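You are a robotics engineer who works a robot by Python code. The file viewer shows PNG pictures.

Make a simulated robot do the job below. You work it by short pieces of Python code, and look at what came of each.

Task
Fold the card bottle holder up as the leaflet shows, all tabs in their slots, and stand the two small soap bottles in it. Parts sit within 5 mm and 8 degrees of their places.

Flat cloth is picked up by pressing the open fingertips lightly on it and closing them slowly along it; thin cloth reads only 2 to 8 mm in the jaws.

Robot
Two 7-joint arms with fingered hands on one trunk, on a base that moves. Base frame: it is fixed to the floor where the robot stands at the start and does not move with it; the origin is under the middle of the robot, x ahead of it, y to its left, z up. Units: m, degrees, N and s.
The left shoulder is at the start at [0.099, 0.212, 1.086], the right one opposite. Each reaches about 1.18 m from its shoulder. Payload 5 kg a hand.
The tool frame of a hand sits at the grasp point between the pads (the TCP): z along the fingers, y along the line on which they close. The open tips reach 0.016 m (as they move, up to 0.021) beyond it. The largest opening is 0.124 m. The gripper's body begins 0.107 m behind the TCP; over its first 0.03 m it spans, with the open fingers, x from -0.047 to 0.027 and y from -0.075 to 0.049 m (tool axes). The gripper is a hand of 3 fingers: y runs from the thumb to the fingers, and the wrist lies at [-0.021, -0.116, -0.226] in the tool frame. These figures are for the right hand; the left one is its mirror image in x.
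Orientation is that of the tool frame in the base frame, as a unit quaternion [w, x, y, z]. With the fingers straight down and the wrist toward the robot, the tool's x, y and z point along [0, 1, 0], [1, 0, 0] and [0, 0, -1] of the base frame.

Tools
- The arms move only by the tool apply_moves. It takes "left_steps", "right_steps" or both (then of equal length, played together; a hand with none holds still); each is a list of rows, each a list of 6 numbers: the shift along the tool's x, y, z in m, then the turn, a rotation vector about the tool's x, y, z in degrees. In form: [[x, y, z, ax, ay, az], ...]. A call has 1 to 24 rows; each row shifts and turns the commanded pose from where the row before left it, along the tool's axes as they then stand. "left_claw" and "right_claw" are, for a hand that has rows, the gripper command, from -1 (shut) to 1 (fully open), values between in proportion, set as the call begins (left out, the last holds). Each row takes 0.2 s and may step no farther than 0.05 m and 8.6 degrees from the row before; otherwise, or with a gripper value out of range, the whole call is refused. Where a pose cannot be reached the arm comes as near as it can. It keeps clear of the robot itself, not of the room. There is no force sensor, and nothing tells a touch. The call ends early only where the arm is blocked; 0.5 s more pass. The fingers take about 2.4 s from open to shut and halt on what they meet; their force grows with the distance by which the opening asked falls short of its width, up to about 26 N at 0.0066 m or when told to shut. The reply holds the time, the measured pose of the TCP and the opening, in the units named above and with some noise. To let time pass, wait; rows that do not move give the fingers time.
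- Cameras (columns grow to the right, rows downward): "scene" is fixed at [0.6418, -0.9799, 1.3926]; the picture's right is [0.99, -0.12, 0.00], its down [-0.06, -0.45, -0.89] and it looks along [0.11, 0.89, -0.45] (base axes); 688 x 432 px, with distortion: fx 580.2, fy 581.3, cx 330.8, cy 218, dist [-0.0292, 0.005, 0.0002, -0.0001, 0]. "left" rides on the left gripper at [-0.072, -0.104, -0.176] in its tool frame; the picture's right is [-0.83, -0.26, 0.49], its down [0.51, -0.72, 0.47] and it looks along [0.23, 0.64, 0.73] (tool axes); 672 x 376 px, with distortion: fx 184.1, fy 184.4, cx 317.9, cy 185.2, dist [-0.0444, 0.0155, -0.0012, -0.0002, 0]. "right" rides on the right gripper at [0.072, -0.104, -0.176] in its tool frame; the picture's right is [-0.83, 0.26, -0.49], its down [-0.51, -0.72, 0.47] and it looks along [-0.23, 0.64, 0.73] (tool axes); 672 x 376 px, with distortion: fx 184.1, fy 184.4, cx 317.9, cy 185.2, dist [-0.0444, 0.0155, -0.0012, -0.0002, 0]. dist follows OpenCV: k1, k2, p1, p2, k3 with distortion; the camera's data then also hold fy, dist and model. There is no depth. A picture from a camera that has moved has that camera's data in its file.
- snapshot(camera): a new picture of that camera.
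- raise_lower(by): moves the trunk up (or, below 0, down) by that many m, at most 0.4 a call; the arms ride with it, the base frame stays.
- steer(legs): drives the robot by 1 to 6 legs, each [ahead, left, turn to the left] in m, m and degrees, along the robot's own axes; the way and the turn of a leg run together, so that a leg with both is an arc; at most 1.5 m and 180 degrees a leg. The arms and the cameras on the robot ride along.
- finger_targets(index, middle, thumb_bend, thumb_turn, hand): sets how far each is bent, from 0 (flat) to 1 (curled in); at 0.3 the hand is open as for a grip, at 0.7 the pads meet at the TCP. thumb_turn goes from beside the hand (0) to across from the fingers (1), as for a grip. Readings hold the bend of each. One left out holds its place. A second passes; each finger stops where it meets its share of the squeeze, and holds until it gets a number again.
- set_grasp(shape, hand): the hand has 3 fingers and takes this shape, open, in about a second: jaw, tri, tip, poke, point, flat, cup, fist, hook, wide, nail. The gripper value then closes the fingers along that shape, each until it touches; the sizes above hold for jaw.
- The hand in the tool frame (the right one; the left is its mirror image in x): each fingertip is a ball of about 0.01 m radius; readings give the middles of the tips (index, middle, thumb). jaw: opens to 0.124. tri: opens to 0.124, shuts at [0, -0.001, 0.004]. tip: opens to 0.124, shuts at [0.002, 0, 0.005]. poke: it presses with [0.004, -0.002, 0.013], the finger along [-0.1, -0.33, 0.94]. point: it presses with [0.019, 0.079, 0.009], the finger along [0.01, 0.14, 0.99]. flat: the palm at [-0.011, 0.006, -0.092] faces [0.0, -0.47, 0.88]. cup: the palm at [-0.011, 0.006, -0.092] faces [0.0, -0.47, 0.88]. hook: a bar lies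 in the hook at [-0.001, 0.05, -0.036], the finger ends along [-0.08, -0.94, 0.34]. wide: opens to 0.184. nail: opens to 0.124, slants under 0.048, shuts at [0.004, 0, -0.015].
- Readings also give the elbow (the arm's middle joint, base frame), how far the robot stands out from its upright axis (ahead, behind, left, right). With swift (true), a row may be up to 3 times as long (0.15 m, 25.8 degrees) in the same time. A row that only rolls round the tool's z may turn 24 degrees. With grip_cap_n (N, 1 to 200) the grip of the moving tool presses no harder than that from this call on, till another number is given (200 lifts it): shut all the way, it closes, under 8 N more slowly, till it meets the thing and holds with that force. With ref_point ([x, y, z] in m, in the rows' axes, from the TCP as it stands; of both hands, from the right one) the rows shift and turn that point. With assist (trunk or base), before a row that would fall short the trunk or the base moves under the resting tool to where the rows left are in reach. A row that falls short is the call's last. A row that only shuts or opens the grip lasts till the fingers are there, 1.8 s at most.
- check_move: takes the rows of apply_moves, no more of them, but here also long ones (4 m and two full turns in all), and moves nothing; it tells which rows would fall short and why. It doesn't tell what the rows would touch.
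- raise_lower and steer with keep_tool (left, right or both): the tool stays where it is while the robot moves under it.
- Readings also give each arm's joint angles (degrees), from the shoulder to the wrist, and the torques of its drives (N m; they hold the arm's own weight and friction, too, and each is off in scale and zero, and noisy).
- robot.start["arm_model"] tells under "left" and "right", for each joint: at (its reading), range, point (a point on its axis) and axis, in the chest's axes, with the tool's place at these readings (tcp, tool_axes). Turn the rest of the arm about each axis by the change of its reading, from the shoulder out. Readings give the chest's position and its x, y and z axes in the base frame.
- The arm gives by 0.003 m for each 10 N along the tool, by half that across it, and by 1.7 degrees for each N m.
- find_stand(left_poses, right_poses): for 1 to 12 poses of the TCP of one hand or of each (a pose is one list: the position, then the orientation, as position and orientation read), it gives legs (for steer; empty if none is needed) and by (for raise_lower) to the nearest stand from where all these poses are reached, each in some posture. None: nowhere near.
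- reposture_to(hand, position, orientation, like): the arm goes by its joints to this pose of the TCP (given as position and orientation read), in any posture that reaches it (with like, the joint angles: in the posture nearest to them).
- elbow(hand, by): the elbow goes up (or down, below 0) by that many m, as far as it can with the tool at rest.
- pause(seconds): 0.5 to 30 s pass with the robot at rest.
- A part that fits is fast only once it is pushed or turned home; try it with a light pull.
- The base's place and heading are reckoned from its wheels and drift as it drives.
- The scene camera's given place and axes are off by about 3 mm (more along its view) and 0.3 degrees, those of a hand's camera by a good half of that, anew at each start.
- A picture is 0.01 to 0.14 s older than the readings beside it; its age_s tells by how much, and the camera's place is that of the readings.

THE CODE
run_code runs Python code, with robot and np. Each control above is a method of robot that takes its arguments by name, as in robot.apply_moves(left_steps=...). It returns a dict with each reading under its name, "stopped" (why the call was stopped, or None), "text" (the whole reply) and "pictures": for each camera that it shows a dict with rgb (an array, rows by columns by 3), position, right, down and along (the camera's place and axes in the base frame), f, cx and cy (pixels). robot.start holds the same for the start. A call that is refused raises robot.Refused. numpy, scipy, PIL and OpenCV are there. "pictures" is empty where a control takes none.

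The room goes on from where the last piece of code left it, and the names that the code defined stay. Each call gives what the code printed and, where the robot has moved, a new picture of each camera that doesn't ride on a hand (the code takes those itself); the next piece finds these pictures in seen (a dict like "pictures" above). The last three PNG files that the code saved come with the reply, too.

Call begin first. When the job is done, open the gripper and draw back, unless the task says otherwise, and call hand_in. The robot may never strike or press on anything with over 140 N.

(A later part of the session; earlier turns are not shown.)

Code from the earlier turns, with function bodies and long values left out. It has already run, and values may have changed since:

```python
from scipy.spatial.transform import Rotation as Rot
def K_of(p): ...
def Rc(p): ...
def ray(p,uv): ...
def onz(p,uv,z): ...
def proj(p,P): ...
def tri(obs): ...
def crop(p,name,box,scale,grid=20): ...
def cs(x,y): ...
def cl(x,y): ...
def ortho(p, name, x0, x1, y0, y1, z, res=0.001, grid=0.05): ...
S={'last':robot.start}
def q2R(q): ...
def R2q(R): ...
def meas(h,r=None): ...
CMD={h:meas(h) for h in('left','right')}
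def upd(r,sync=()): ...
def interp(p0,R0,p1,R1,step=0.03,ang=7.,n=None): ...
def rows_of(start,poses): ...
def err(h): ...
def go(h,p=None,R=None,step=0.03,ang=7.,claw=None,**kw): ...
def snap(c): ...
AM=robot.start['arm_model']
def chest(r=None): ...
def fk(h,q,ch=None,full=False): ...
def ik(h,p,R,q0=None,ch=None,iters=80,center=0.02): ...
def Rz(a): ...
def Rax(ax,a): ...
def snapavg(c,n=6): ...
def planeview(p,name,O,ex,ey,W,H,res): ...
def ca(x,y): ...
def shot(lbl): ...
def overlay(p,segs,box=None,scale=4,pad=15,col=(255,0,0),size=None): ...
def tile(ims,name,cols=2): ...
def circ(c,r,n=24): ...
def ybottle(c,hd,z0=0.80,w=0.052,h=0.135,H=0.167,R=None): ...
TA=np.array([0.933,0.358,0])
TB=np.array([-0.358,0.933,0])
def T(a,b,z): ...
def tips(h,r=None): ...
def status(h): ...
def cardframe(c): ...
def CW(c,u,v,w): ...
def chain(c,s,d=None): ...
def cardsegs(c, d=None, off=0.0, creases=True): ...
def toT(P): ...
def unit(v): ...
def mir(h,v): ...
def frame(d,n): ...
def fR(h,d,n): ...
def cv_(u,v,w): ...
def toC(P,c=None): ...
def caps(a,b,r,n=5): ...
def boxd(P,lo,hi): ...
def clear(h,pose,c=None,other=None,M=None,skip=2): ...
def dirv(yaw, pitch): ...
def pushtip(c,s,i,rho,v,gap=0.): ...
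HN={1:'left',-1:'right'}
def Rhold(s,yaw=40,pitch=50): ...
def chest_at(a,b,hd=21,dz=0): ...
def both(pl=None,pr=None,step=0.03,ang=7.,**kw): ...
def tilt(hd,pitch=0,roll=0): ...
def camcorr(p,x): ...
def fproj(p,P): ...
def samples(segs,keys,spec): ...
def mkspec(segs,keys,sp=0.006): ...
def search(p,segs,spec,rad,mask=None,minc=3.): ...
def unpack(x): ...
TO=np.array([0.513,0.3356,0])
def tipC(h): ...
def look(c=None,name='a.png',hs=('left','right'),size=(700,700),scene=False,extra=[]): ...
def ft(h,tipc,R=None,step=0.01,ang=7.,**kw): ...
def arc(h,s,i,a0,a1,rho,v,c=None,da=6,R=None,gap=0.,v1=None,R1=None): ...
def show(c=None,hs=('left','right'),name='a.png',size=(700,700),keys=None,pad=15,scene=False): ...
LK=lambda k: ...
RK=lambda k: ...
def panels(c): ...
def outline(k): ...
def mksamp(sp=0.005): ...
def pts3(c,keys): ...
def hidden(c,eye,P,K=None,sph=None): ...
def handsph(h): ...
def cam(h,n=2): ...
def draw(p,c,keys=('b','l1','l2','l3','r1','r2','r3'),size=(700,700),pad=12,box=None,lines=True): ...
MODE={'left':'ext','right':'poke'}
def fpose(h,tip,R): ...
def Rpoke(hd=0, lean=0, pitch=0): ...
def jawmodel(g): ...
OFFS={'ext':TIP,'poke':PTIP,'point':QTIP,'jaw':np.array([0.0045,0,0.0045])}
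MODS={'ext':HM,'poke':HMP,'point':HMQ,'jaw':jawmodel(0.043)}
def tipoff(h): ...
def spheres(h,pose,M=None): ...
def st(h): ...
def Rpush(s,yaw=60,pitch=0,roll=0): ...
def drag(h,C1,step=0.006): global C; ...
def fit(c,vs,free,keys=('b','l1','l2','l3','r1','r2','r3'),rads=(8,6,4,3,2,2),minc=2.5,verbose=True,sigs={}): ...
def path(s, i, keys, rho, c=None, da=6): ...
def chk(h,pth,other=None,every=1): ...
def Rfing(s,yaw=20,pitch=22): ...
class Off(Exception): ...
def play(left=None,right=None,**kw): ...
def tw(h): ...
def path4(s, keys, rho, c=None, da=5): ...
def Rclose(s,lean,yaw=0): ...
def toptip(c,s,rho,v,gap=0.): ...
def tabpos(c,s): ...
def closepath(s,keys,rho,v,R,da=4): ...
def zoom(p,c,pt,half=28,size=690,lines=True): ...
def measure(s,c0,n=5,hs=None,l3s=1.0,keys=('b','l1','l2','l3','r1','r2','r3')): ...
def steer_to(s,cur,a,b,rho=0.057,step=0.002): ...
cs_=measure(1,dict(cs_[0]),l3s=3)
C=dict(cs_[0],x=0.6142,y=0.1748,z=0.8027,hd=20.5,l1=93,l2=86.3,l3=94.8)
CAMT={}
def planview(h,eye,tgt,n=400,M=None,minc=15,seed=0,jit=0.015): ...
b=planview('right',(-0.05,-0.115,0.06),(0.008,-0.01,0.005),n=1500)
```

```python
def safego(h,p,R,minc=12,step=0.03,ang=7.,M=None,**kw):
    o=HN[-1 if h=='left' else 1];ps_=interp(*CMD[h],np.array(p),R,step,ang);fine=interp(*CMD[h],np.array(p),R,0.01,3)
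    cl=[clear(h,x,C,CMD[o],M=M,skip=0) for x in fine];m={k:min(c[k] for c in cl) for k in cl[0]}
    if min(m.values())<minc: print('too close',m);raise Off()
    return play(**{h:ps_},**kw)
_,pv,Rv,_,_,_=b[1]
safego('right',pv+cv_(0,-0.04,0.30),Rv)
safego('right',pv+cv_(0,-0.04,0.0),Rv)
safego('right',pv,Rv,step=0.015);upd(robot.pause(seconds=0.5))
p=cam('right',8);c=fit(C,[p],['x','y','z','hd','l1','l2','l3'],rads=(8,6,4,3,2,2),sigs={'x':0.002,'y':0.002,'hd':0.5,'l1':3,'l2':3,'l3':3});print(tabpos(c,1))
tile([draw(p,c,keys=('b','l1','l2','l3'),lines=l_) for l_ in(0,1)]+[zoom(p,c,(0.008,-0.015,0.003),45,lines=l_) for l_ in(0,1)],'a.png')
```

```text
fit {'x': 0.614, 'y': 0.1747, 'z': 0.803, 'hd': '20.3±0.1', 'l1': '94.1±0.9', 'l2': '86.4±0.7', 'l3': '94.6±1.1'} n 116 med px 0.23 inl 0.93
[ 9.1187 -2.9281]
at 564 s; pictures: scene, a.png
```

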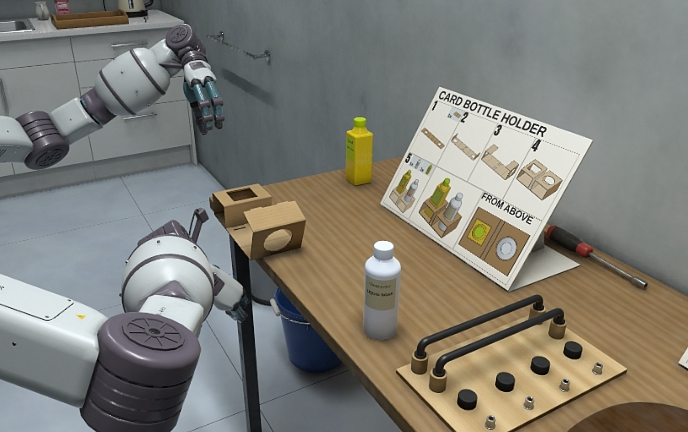

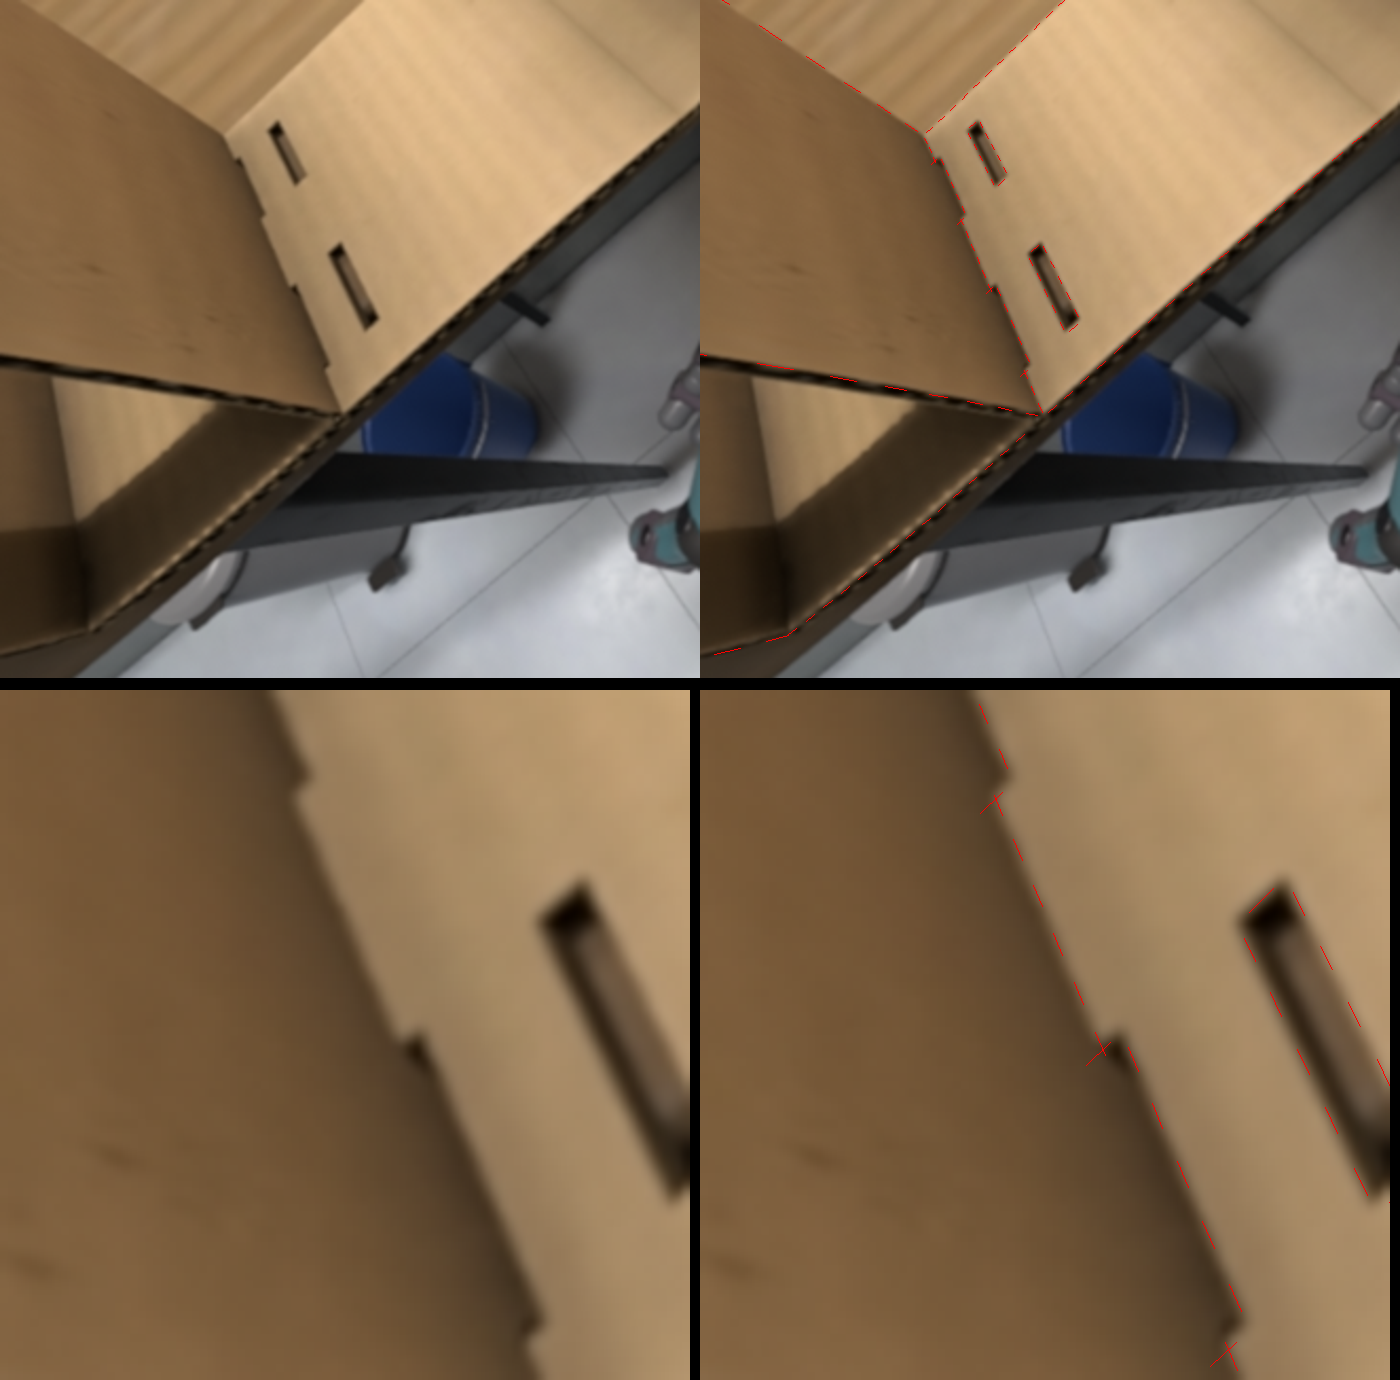

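```python
C=dict(C,l1=93.5,l2=86.3,l3=94.7,hd=20.4);print(toT([C['x'],C['y'],0]))
safego('right',pv+cv_(-0.10,-0.05,0.0),Rv)
safego('right',pv+cv_(-0.16,-0.03,0.24),Rv)
upd(robot.set_grasp(shape='point',hand='right'));MODE['right']='point'
safego('right',*fpose('right',CW(C,-0.22,-0.10,0.09),Rpush(-1,45,10)))
go('left',claw=1);MODE['left']='fing'
hp=fpose('left',CW(C,-0.047,-0.016,0.0105),Rfing(-1,15,16))
pth=path(-1,0,[(-20,-0.048,40,0),(48,-0.045,42,0),(75,-0.035,55,12),(97,-0.025,62,20)],0.040,da=6)
chk('right',pth,hp,3);print((toC(spheres('left',hp)[0][:2])*1000).round(1).tolist(),[clear('left',hp,dict(C,r1=a)) for a in(0,70,93)])
safego('left',*fpose('left',CW(C,0.10,-0.02,0.20),Rpoke(-20,0,20)))
safego('left',*fpose('left',CW(C,-0.02,-0.11,0.10),hp[1]))
print(S['last']['left_joint angles'],S['last']['right_joint angles'])
vs=[cam('right',3),cam('left',3)];c=fit(C,vs,['x','y','hd','r1','r2','r3'])
tile([draw(p,c) for p in vs],'a.png')
```

```text
[ 0.0369 -0.1863  0.    ]
{'l1': 94, 'l2': 86, 'l3': 95, 'r3': 88, 'r1': -20, 'r2': 67} {'table': 13.2, 'tiptable': 3.6, 'white': 242.6, 'card': -5.3, 'hand': 56.1}
{'l1': 94, 'l2': 86, 'l3': 95, 'r3': 88, 'r1': -3, 'r2': 67} {'table': 12.4, 'tiptable': 2.9, 'white': 235.3, 'card': -0.7, 'hand': 56.7}
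{'l1': 94, 'l2': 86, 'l3': 95, 'r3': 88, 'r1': 14, 'r2': 67} {'table': 11.5, 'tiptable': 2.2, 'white': 231.4, 'card': 4.3, 'hand': 55.8}
{'l1': 94, 'l2': 86, 'l3': 95, 'r3': 88, 'r1': 31, 'r2': 67} {'table': 13.6, 'tiptable': 6.4, 'white': 231.0, 'card': 9.1, 'hand': 53.1}
{'l1': 94, 'l2': 86, 'l3': 95, 'r3': 88, 'r1': 48, 'r2': 67} {'table': 20.2, 'tiptable': 15.5, 'white': 233.5, 'card': 13.1, 'hand': 47.3}
{'l1': 94, 'l2': 86, 'l3': 95, 'r3': 88, 'r1': 64, 'r2': 67} {'table': 25.2, 'tiptable': 22.7, 'white': 225.2, 'card': 16.1, 'hand': 39.5}
{'l1': 94, 'l2': 86, 'l3': 95, 'r3': 88, 'r1': 80, 'r2': 67} {'table': 31.0, 'tiptable': 29.2, 'white': 220.9, 'card': 18.3, 'hand': 30.8}
{'l1': 94, 'l2': 86, 'l3': 95, 'r3': 88, 'r1': 97, 'r2': 67} {'table': 35.5, 'tiptable': 33.2, 'white': 189.8, 'card': 19.1, 'hand': 22.0}
[[-58.9, -19.8, 10.4], [-35.1, -12.1, 11.1]] [{'table': 14.2, 'tiptable': 2.6, 'white': 357.1, 'card': 11.5}, {'table': 14.2, 'tiptable': 2.6, 'white': 357.1, 'card': 11.5}, {'table': 14.2, 'tiptable': 2.6, 'white': 357.1, 'card': 11.5}]
[30.5, 19.3, -27.1, 130.0, -67.3, -19.9, 75.0] [69.8, 81.4, -55.8, 135.4, -2.9, -12.0, 173.6]
fit {'x': 0.6154, 'y': 0.1767, 'hd': '20.1±0.3', 'r1': '1.9±0.6', 'r2': '67.5±0.9', 'r3': '86.8±1.2'} n 420 med px 0.32 inl 0.82
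at 579 s; pictures: scene, a.png
```

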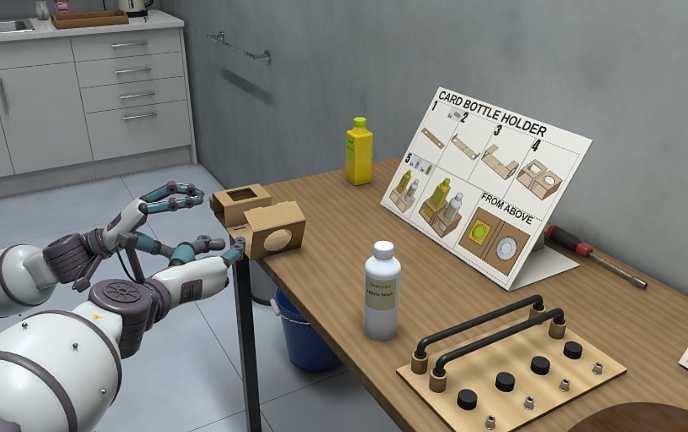

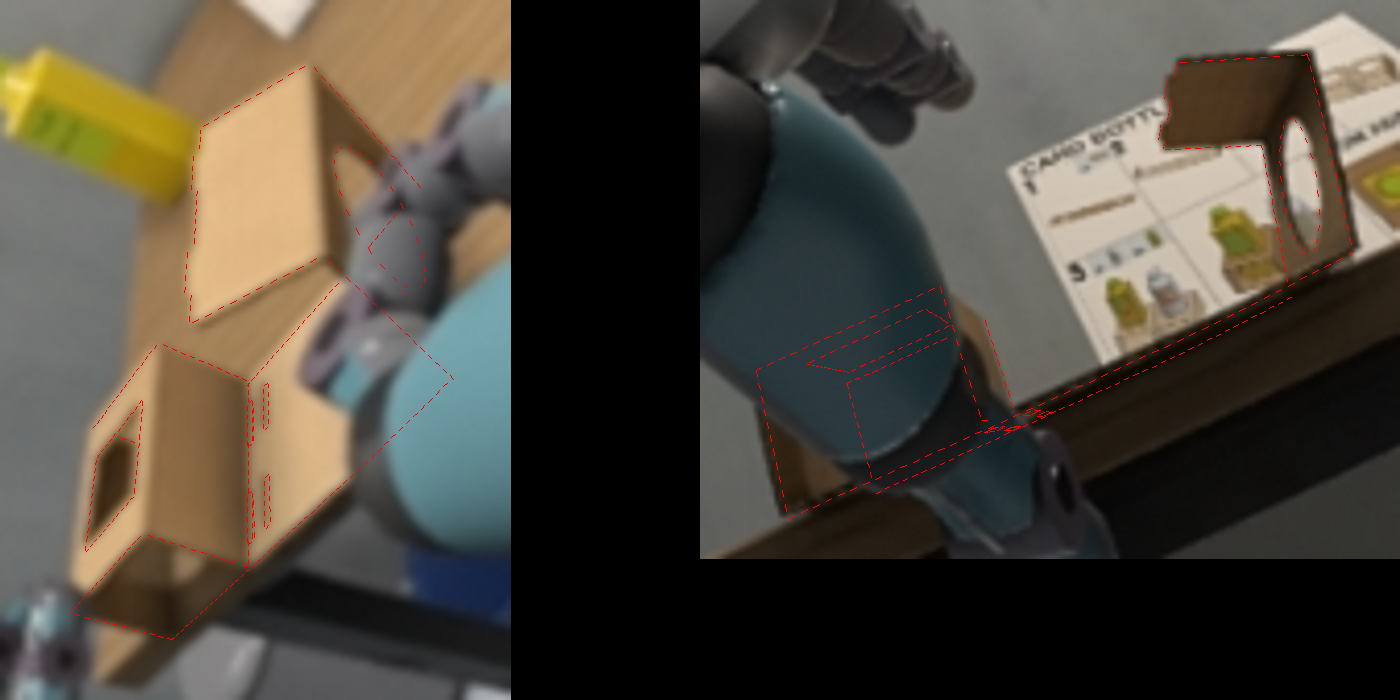

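```python
r=upd(robot.elbow(hand='right',by=-0.2));print(r['right_joint angles'],r['right_elbow'],err('right'))
ps_=interp(*CMD['right'],*fpose('right',CW(C,-0.16,-0.09,-0.027),pth[0][1][1]),0.03)+[x[1] for x in pth[::2]]
print(robot.check_move(right_steps=rows_of(CMD['right'],ps_))['text'])
```

```text
[31.3, 57.3, -5.0, 135.5, 60.5, -29.3, 98.1] [0.2112, -0.6793, 0.821] (array([-1.6,  1.2, -0.1]), 0.1)
every row is in reach
right fingertips at the last pose, as now bent (base frame): [[0.625, 0.071, 0.842], [0.566, -0.026, 0.868], [0.606, 0.031, 0.87]]
at 581 s; pictures: scene
```

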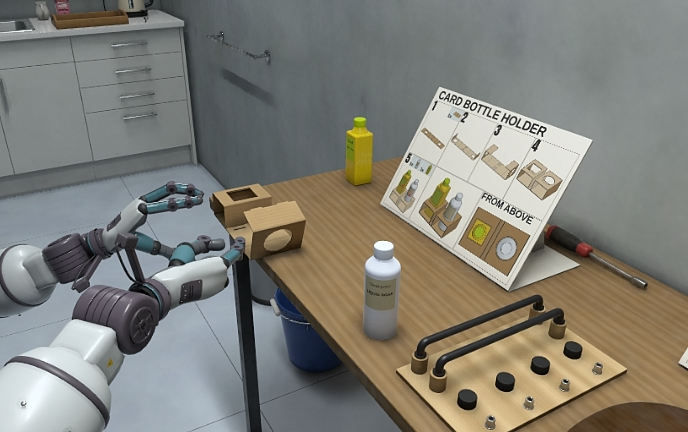

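```python
C.update(r1=0,r2=67.5,r3=88)
safego('left',*fpose('left',CW(C,-0.047,-0.08,0.04),hp[1]),step=0.02,minc=8)
ft('left',(-0.047,-0.016,0.035),step=0.015);ft('left',(-0.047,-0.016,0.016));tw('left');ft('left',(-0.047,-0.016,0.004),step=0.005);tw('left')
ft('right',(-0.16,-0.09,-0.027),pth[0][1][1],step=0.025)
go('right',*pth[0][1],step=0.012);st('right')
pth=path(-1,0,[(-20,-0.048,40,0),(48,-0.045,42,0)],0.040,da=6)
play(right=[x[1] for x in pth[1:]]);st('right');tw('left')
vs=[cam('right',3),cam('left',3)];c=fit(dict(C,r1=42),vs,['x','y','hd','r1','r2','r3'],rads=(12,8,6,4,3,2));ims=[draw(p,c) for p in vs]
if abs(c['r1']-43)<8:
    pth=path(-1,0,[(48,-0.045,42,0),(76,-0.035,55,12)],0.040,da=5)
    play(right=[x[1] for x in pth[1:]]);st('right');tw('left')
    vs=[cam('right',3),cam('left',3)];c=fit(dict(C,r1=71),vs,['x','y','hd','r1','r2','r3'],rads=(12,8,6,4,3,2));ims+=[draw(p,c) for p in vs];print(tabpos(c,-1))
tile(ims,'a.png')
```

```text
left [[-60.2, -20.6, 14.6], [-36.3, -12.4, 15.5]] [20.38, 0.4, 5.76, 14.45, -0.43, -0.03, 0.34]
left [[-58.5, -21.0, 10.1], [-36.2, -13.3, 10.6]] [13.25, 1.77, 4.86, 10.87, -0.09, 0.67, 0.23]
right ref [-121.4  -48.3  -26.5] cmd [-121.1  -48.   -25.9] rot 0.2 tips [[-122.0, -46.6, -27.3]] tq [17.38, 12.33, 9.62, 14.42, -0.28, 2.07, -0.15]
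right ref [-126.2  -44.6   18.1] cmd [-124.4  -45.    21. ] rot 0.7 tips [[-128.6, -40.5, 18.5]] tq [21.32, 13.3, 10.21, 14.78, -0.1, 3.18, -0.08]
left [[-59.5, -20.8, 7.3], [-35.2, -13.7, 10.5]] [8.92, 3.03, 3.31, 8.52, 0.13, 1.13, -0.14]
fit {'x': 0.6124, 'y': 0.1729, 'hd': '20.6±0.3', 'r1': '42.1±0.7', 'r2': '66.9±0.7', 'r3': '87.7±1.0'} n 291 med px 0.36 inl 0.82
right ref [-113.5  -35.3   35.8] cmd [-110.3  -35.    35.7] rot 0.6 tips [[-113.6, -34.8, 34.9]] tq [26.82, 15.95, 14.05, 10.52, 0.14, 2.46, -0.15]
left [[-57.6, -20.9, 7.2], [-35.0, -13.7, 10.2]] [10.31, 2.14, 3.7, 8.17, 0.0, 1.5, -0.05]
fit {'x': 0.6117, 'y': 0.1772, 'hd': '21.2±0.2', 'r1': '63.9±0.8', 'r2': '70.2±0.8', 'r3': '87.4±1.2'} n 250 med px 0.32 inl 0.89
[14.5545 68.4507]
at 595 s; pictures: scene, a.png
```

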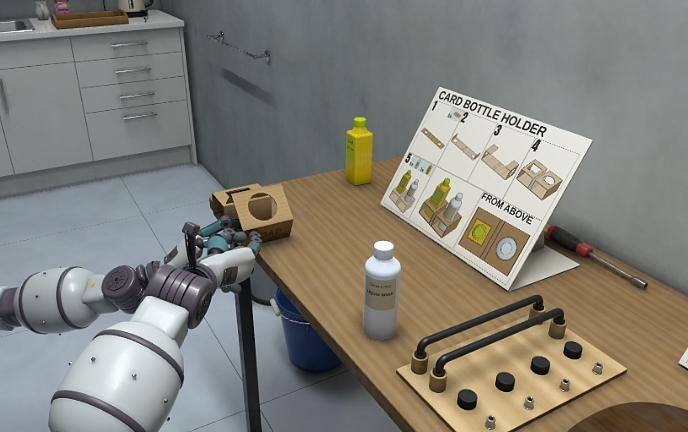

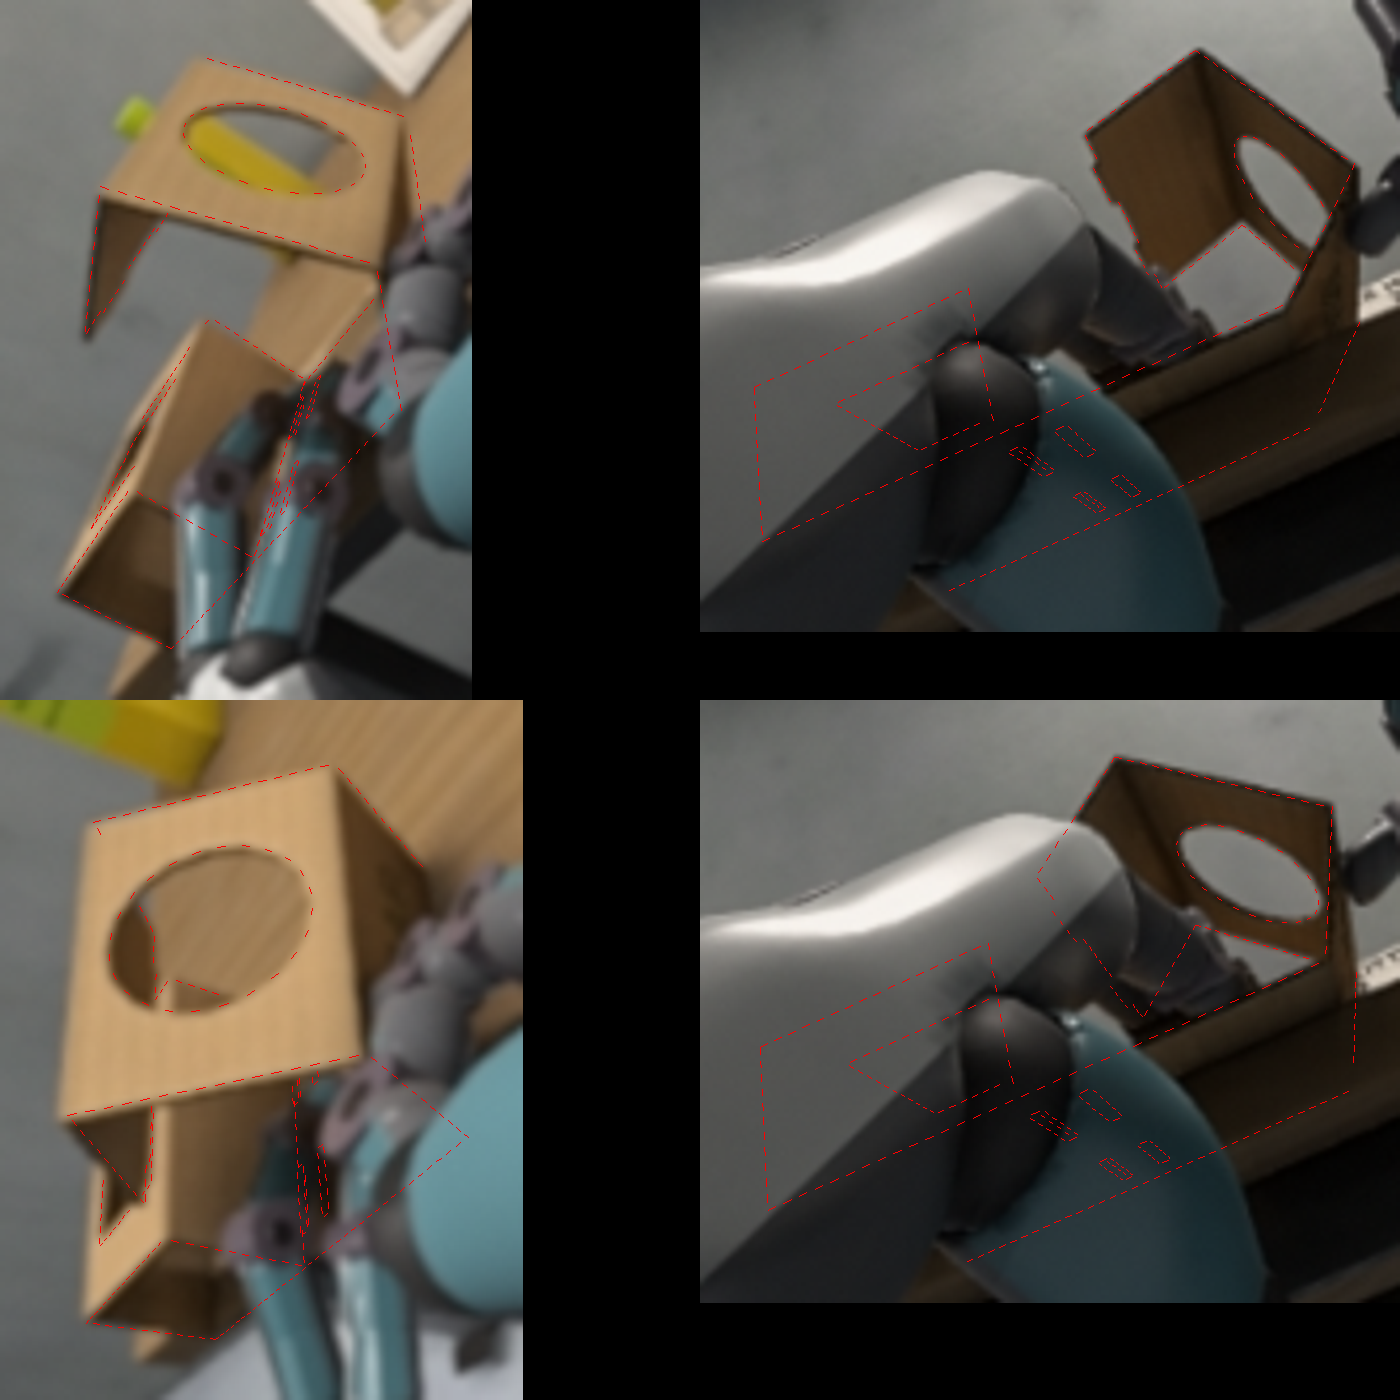

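```python
C=dict(c,l1=93.5,l2=86.3,l3=94.7)
pth=path(-1,0,[(76,-0.035,55,12),(88,-0.03,60,16)],0.040,da=4)
play(right=[x[1] for x in pth[1:]]);st('right');tw('left')
vs=[cam('right',3),cam('left',3)];c=fit(dict(C,r1=79,r2=68),vs,['x','y','hd','r1','r2','r3'],rads=(12,8,6,4,3,2));print(tabpos(c,-1))
tile([draw(vs[0],c,lines=l_) for l_ in(0,1)]+[draw(vs[1],c)],'a.png')
```

```text
right ref [-104.8  -31.2   40.2] cmd [-102.4  -30.    39.5] rot 0.4 tips [[-104.8, -30.0, 39.1]] tq [27.88, 15.46, 13.73, 10.07, 0.38, 2.31, -0.05]
left [[-60.3, -20.3, 7.2], [-37.8, -12.8, 10.2]] [10.26, 2.66, 3.38, 8.57, -0.03, 1.36, -0.08]
fit {'x': 0.6118, 'y': 0.1771, 'hd': '21.2±0.3', 'r1': '80.0±1.1', 'r2': '69.9±1.2', 'r3': '87.7±1.5'} n 205 med px 0.25 inl 0.85
[-1.6628 45.6461]
at 596 s; pictures: scene, a.png
```

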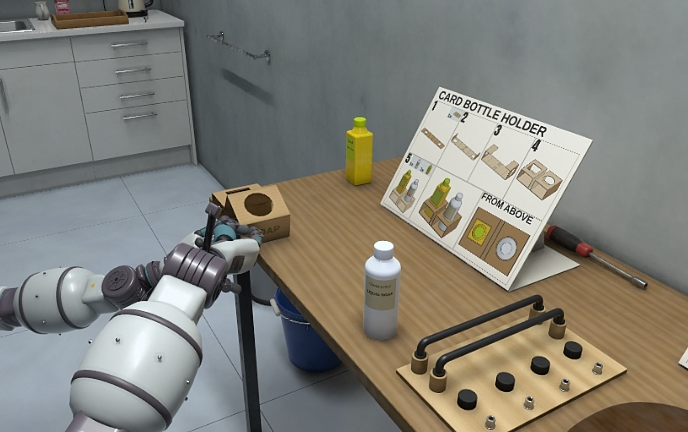

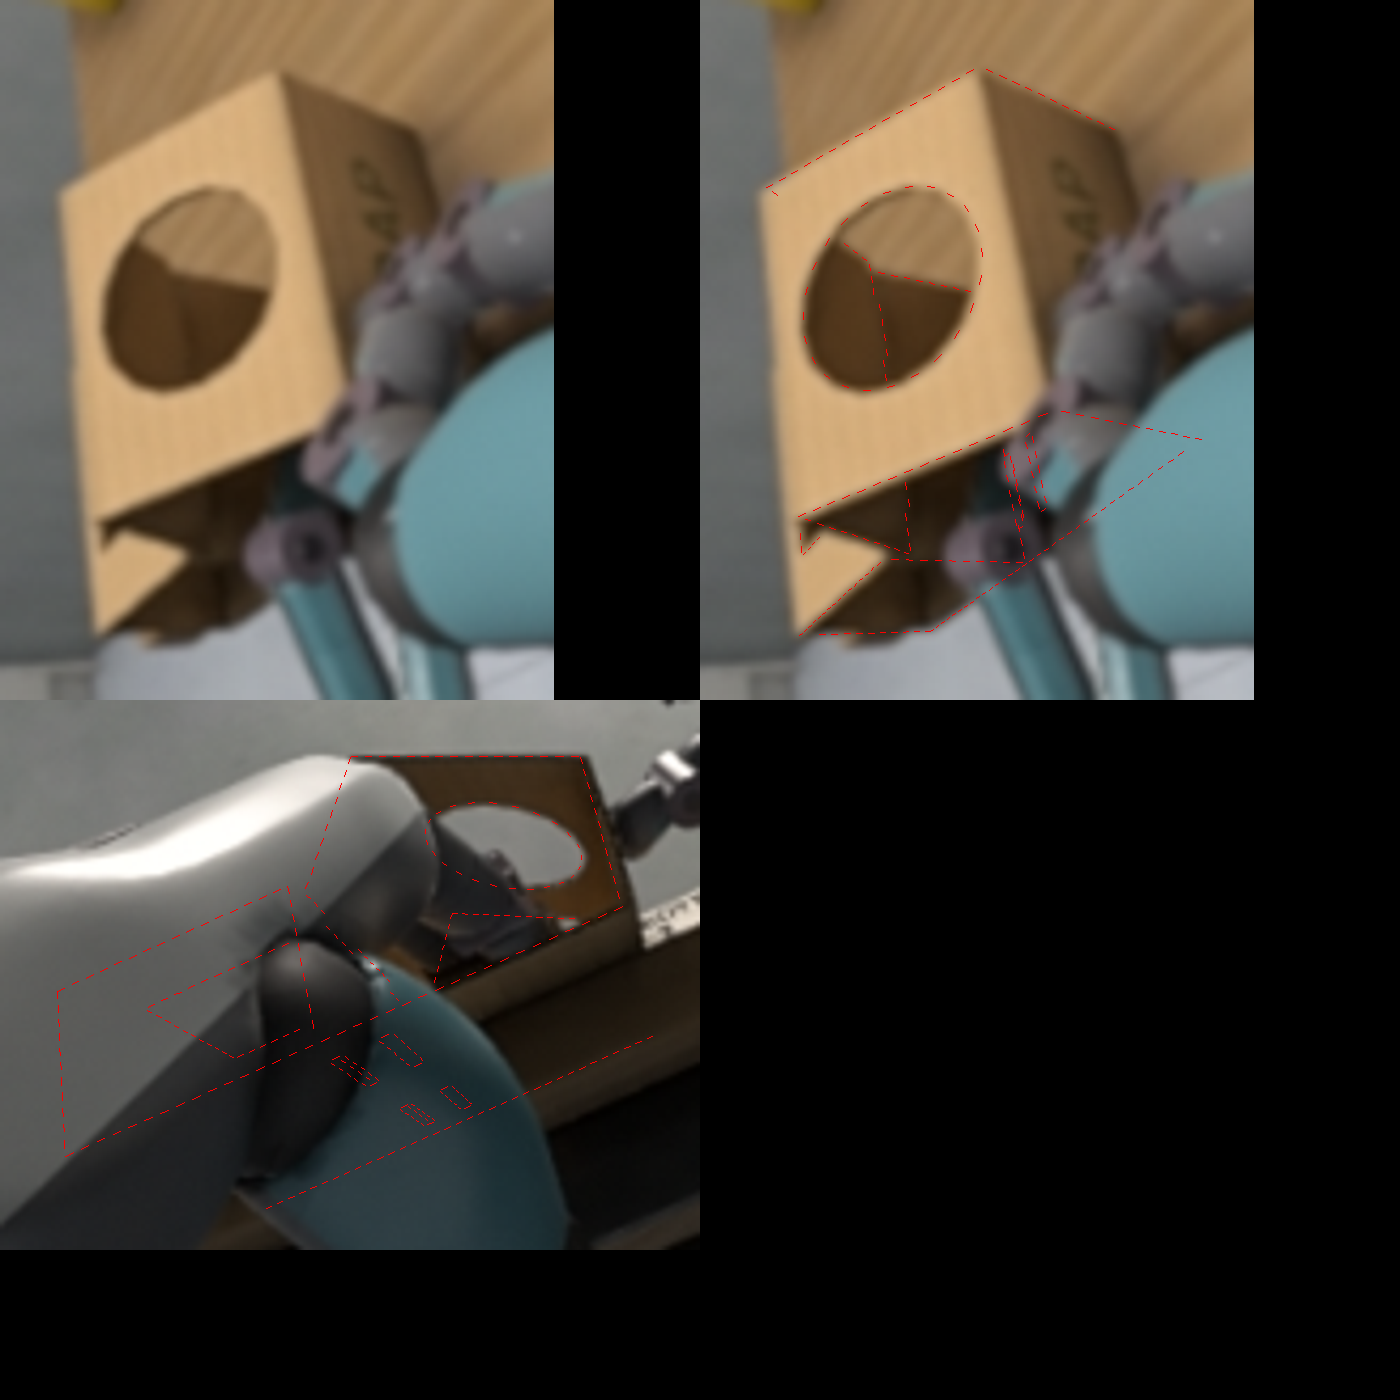

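```python
pth=path(-1,0,[(88,-0.03,60,16),(101,-0.025,62,20)],0.040,da=4)
play(right=[x[1] for x in pth[1:]]);st('right');tw('left')
vs=[cam('right',3),cam('left',3)];c=fit(dict(C,r1=92,r2=70),vs,['x','y','hd','r1','r2','r3'],rads=(12,8,6,4,3,2));print(tabpos(c,-1))
ims=[draw(p,c) for p in vs]
pth=path(-1,0,[(101,-0.025,62,20),(70,-0.035,55,12,0.002),(48,-0.048,45,5,0.003)],0.040,da=6)
play(right=[x[1] for x in pth[1:]])
ft('right',(-0.17,-0.10,0.04),step=0.02)
ft('left',(-0.047,-0.016,0.024),step=0.007);tw('left');ft('left',(-0.035,-0.09,0.03),step=0.015)
vs=[cam('right',3),cam('left',3)];C=fit(dict(C,r1=58,r2=70),vs,['x','y','hd','r1','r2','r3'],rads=(12,8,6,4,3,2));print(tabpos(C,-1),toT([C['x'],C['y'],0]))
tile(ims+[draw(p,C) for p in vs],'a.png')
```

```text
right ref [-97.1 -25.1  42.8] cmd [-93.1 -25.   41.7] rot 0.3 tips [[-97.8, -24.4, 41.7]] tq [29.39, 12.5, 14.51, 9.9, 0.58, 2.57, -0.04]
left [[-61.1, -20.0, 6.8], [-37.7, -12.5, 9.9]] [10.0, 2.5, 2.45, 8.69, 0.02, 1.31, -0.16]
fit {'x': 0.614, 'y': 0.1756, 'hd': '20.7±0.3', 'r1': '94.7±1.1', 'r2': '58.6±1.5', 'r3': '96.4±1.9'} n 210 med px 0.44 inl 0.75
[-7.3847 36.947 ]
left [[-58.9, -22.2, 9.1], [-36.3, -13.7, 24.7]] [18.74, 0.21, 4.49, 14.28, -0.38, -0.19, 0.37]
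fit {'x': 0.6107, 'y': 0.1801, 'hd': '20.8±0.4', 'r1': '88.0±1.3', 'r2': '65.0±1.6', 'r3': '67.1±2.1'} n 276 med px 0.35 inl 0.76
[-24.2379  53.8461] [ 0.0355 -0.18    0.    ]
at 605 s; pictures: scene, a.png
```

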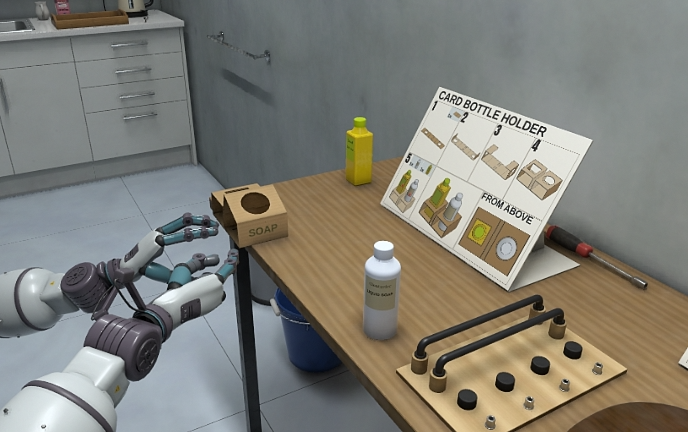

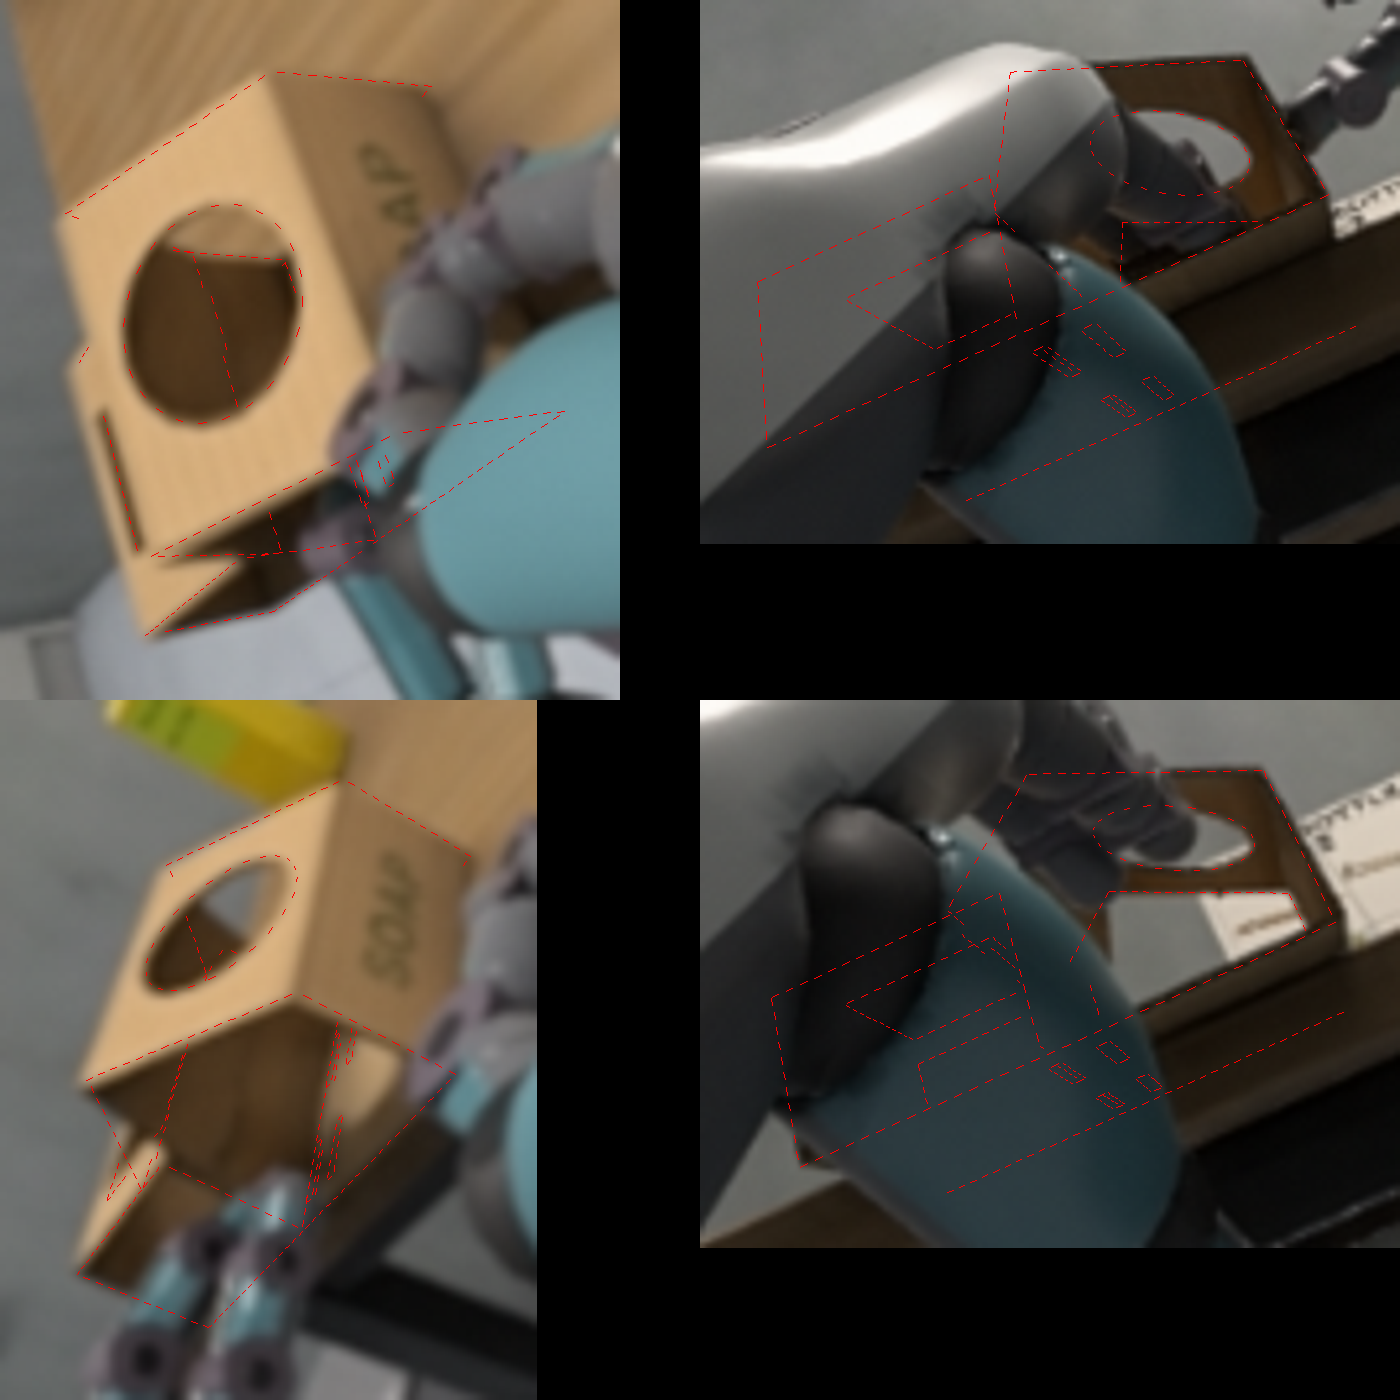

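```python
C.update(r1=88,r2=64,r3=95);print(S['last']['left_fingertips'],S['last']['left_bend'])
ft('left',(0.0,-0.12,0.06),step=0.02);ft('left',(0.10,-0.11,0.16),step=0.03)
MODE['left']='jaw';go('left',claw=-0.15);upd(robot.pause(seconds=1.5));print(S['last']['left_fingertips'])
safego('left',*fpose('left',CW(C,0.12,0.03,0.19),Rpoke(-10,0,30)))
vs=[cam('right',3),cam('left',4)];c=fit(C,vs,['x','y','hd','r1','r2','r3'],rads=(12,8,6,4,3,2));print(tabpos(c,-1))
tile([draw(p,c,lines=l_) for p in vs for l_ in(0,1)],'a.png')
```

```text
[[-0.0097, 0.0712, 0.0043], [0.0158, 0.0715, 0.005], [0.0003, -0.0722, 0.0019]] [0.31, 0.3, 0.33, 0.97]
[[-0.0094, 0.0354, 0.0052], [0.015, 0.0365, 0.0047], [-0.0002, -0.0368, 0.0037]]
fit {'x': 0.6105, 'y': 0.1785, 'hd': '20.1±0.1', 'r1': '92.6±0.5', 'r2': '60.6±0.8', 'r3': '98.1±1.1'} n 499 med px 0.27 inl 0.82
[-3.8315 36.6538]
at 615 s; pictures: scene, a.png
```

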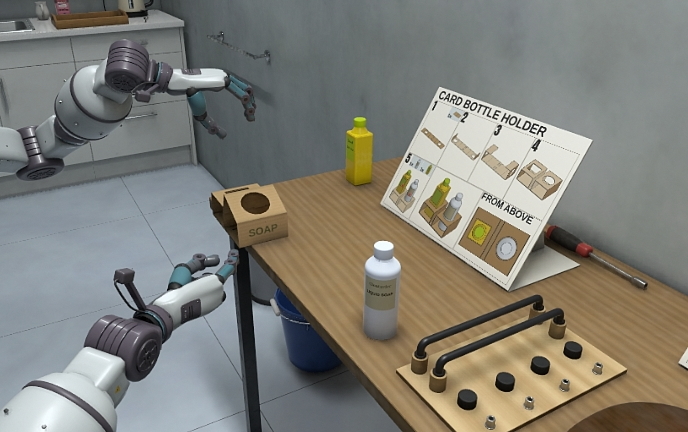

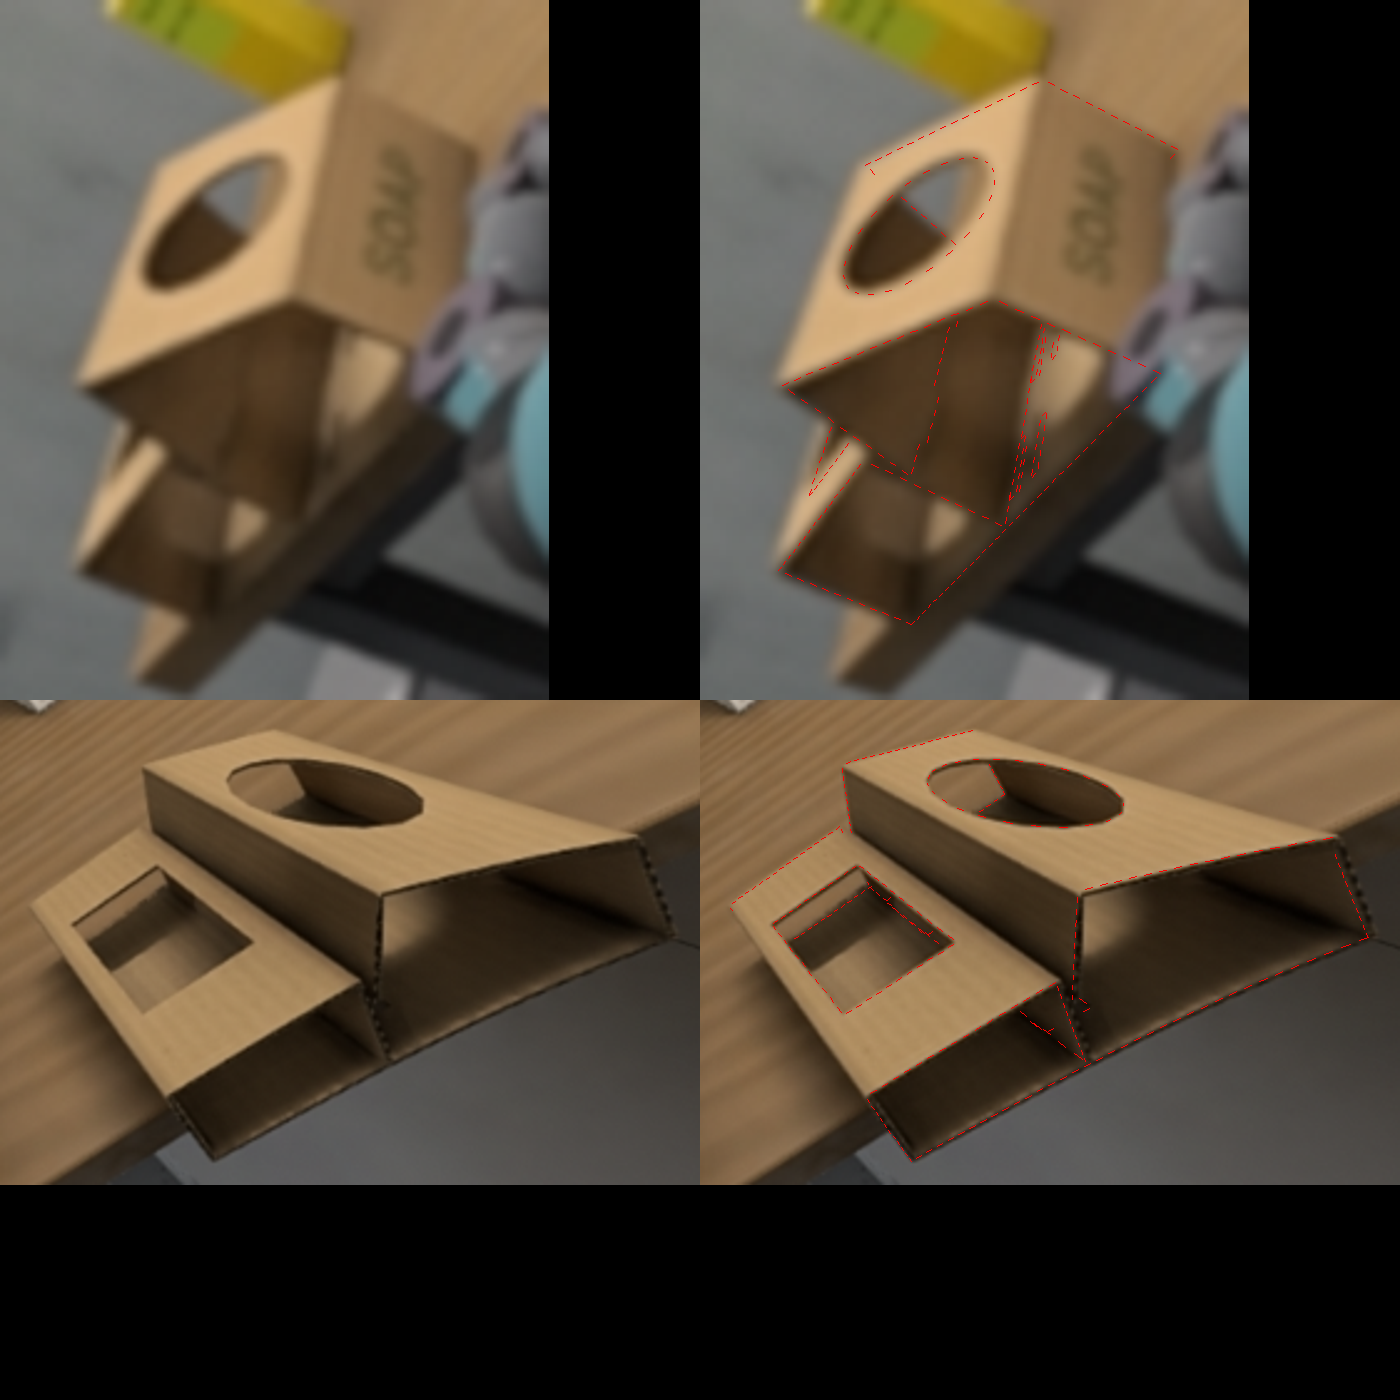

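```python
C=dict(c)
safego('right',*fpose('right',CW(C,-0.20,-0.10,0.10),CMD['right'][1]))
safego('right',*fpose('right',CW(C,-0.20,-0.03,0.20),Rpush(-1,60,25)))
upd(robot.set_grasp(shape='jaw',hand='right'));go('right',claw=-0.09);r=upd(robot.pause(seconds=1));print(r['right_fingertips'])
MODE['right']='mid';OFFS['mid']=np.array([-0.0158,0.0381,0.0047])
Rc_=Rclose(-1,24)
hp=fpose('left',CW(C,0.062,0.0,0.066),Rpoke(0,2.5,-0.3));MODS['jaw']=jawmodel(0.043)
for a,b in((92,60),(90,75),(90,90)):
    cc=dict(C,r1=a,r2=b,r3=89);pp=fpose('right',toptip(cc,-1,0.058,0.042),Rc_)
    print(a,b,tabpos(cc,-1).round(1),(toC(spheres('right',pp)[0][:3])*1000).round().tolist(),clear('right',pp,cc,hp,skip=3),ik('right',*pp)[0].round())
safego('right',*fpose('right',CW(C,-0.14,0.04,0.17),Rc_),step=0.02);print(S['last']['right_joint angles'],toC(S['last']['right_elbow']))
go('left',claw=0.07)
safego('left',*fpose('left',CW(C,0.062,0.0,0.12),hp[1]),step=0.02)
vs=[cam('left',4),cam('right',3)];C=fit(C,vs,['x','y','hd','r1','r2','r3']);print(tabpos(C,-1))
tile([draw(p,C) for p in vs],'a.png')
```

```text
[[0.009, 0.0368, 0.0051], [-0.0159, 0.0363, 0.0041], [-0.0001, -0.039, 0.0036]]
92 60 [-11.7  42.3] [[-40.0, 17.0, 91.0], [-110.0, 26.0, 61.0], [-40.0, 42.0, 90.0]] {'table': 58.6, 'tiptable': 53.2, 'white': 119.6, 'card': 6.1, 'hand': 55.6} [ 90.  25. -32.  82.  97. -82. -51.]
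90 75 [-4.7 20.6] [[-35.0, 17.0, 80.0], [-105.0, 26.0, 50.0], [-35.0, 42.0, 79.0]] {'table': 47.4, 'tiptable': 42.0, 'white': 121.6, 'card': 6.6, 'hand': 55.4} [ 90.  25. -33.  82.  97. -81. -51.]
90 90 [ 7.  -2.2] [[-30.0, 17.0, 65.0], [-100.0, 26.0, 35.0], [-30.0, 42.0, 64.0]] {'table': 32.8, 'tiptable': 27.4, 'white': 123.5, 'card': 2.3, 'hand': 52.2} [ 89.  24. -33.  82.  97. -80. -52.]
[93.8, 29.1, -24.9, 80.9, 101.0, -91.5, -49.7] [-0.4847 -0.3151  0.0836]
fit {'x': 0.6109, 'y': 0.1778, 'hd': '20.0±0.1', 'r1': '92.4±0.6', 'r2': '61.7±1.0', 'r3': '98.1±0.8'} n 371 med px 0.18 inl 0.90
[-3.3213 35.2938]
at 630 s; pictures: scene, a.png
```

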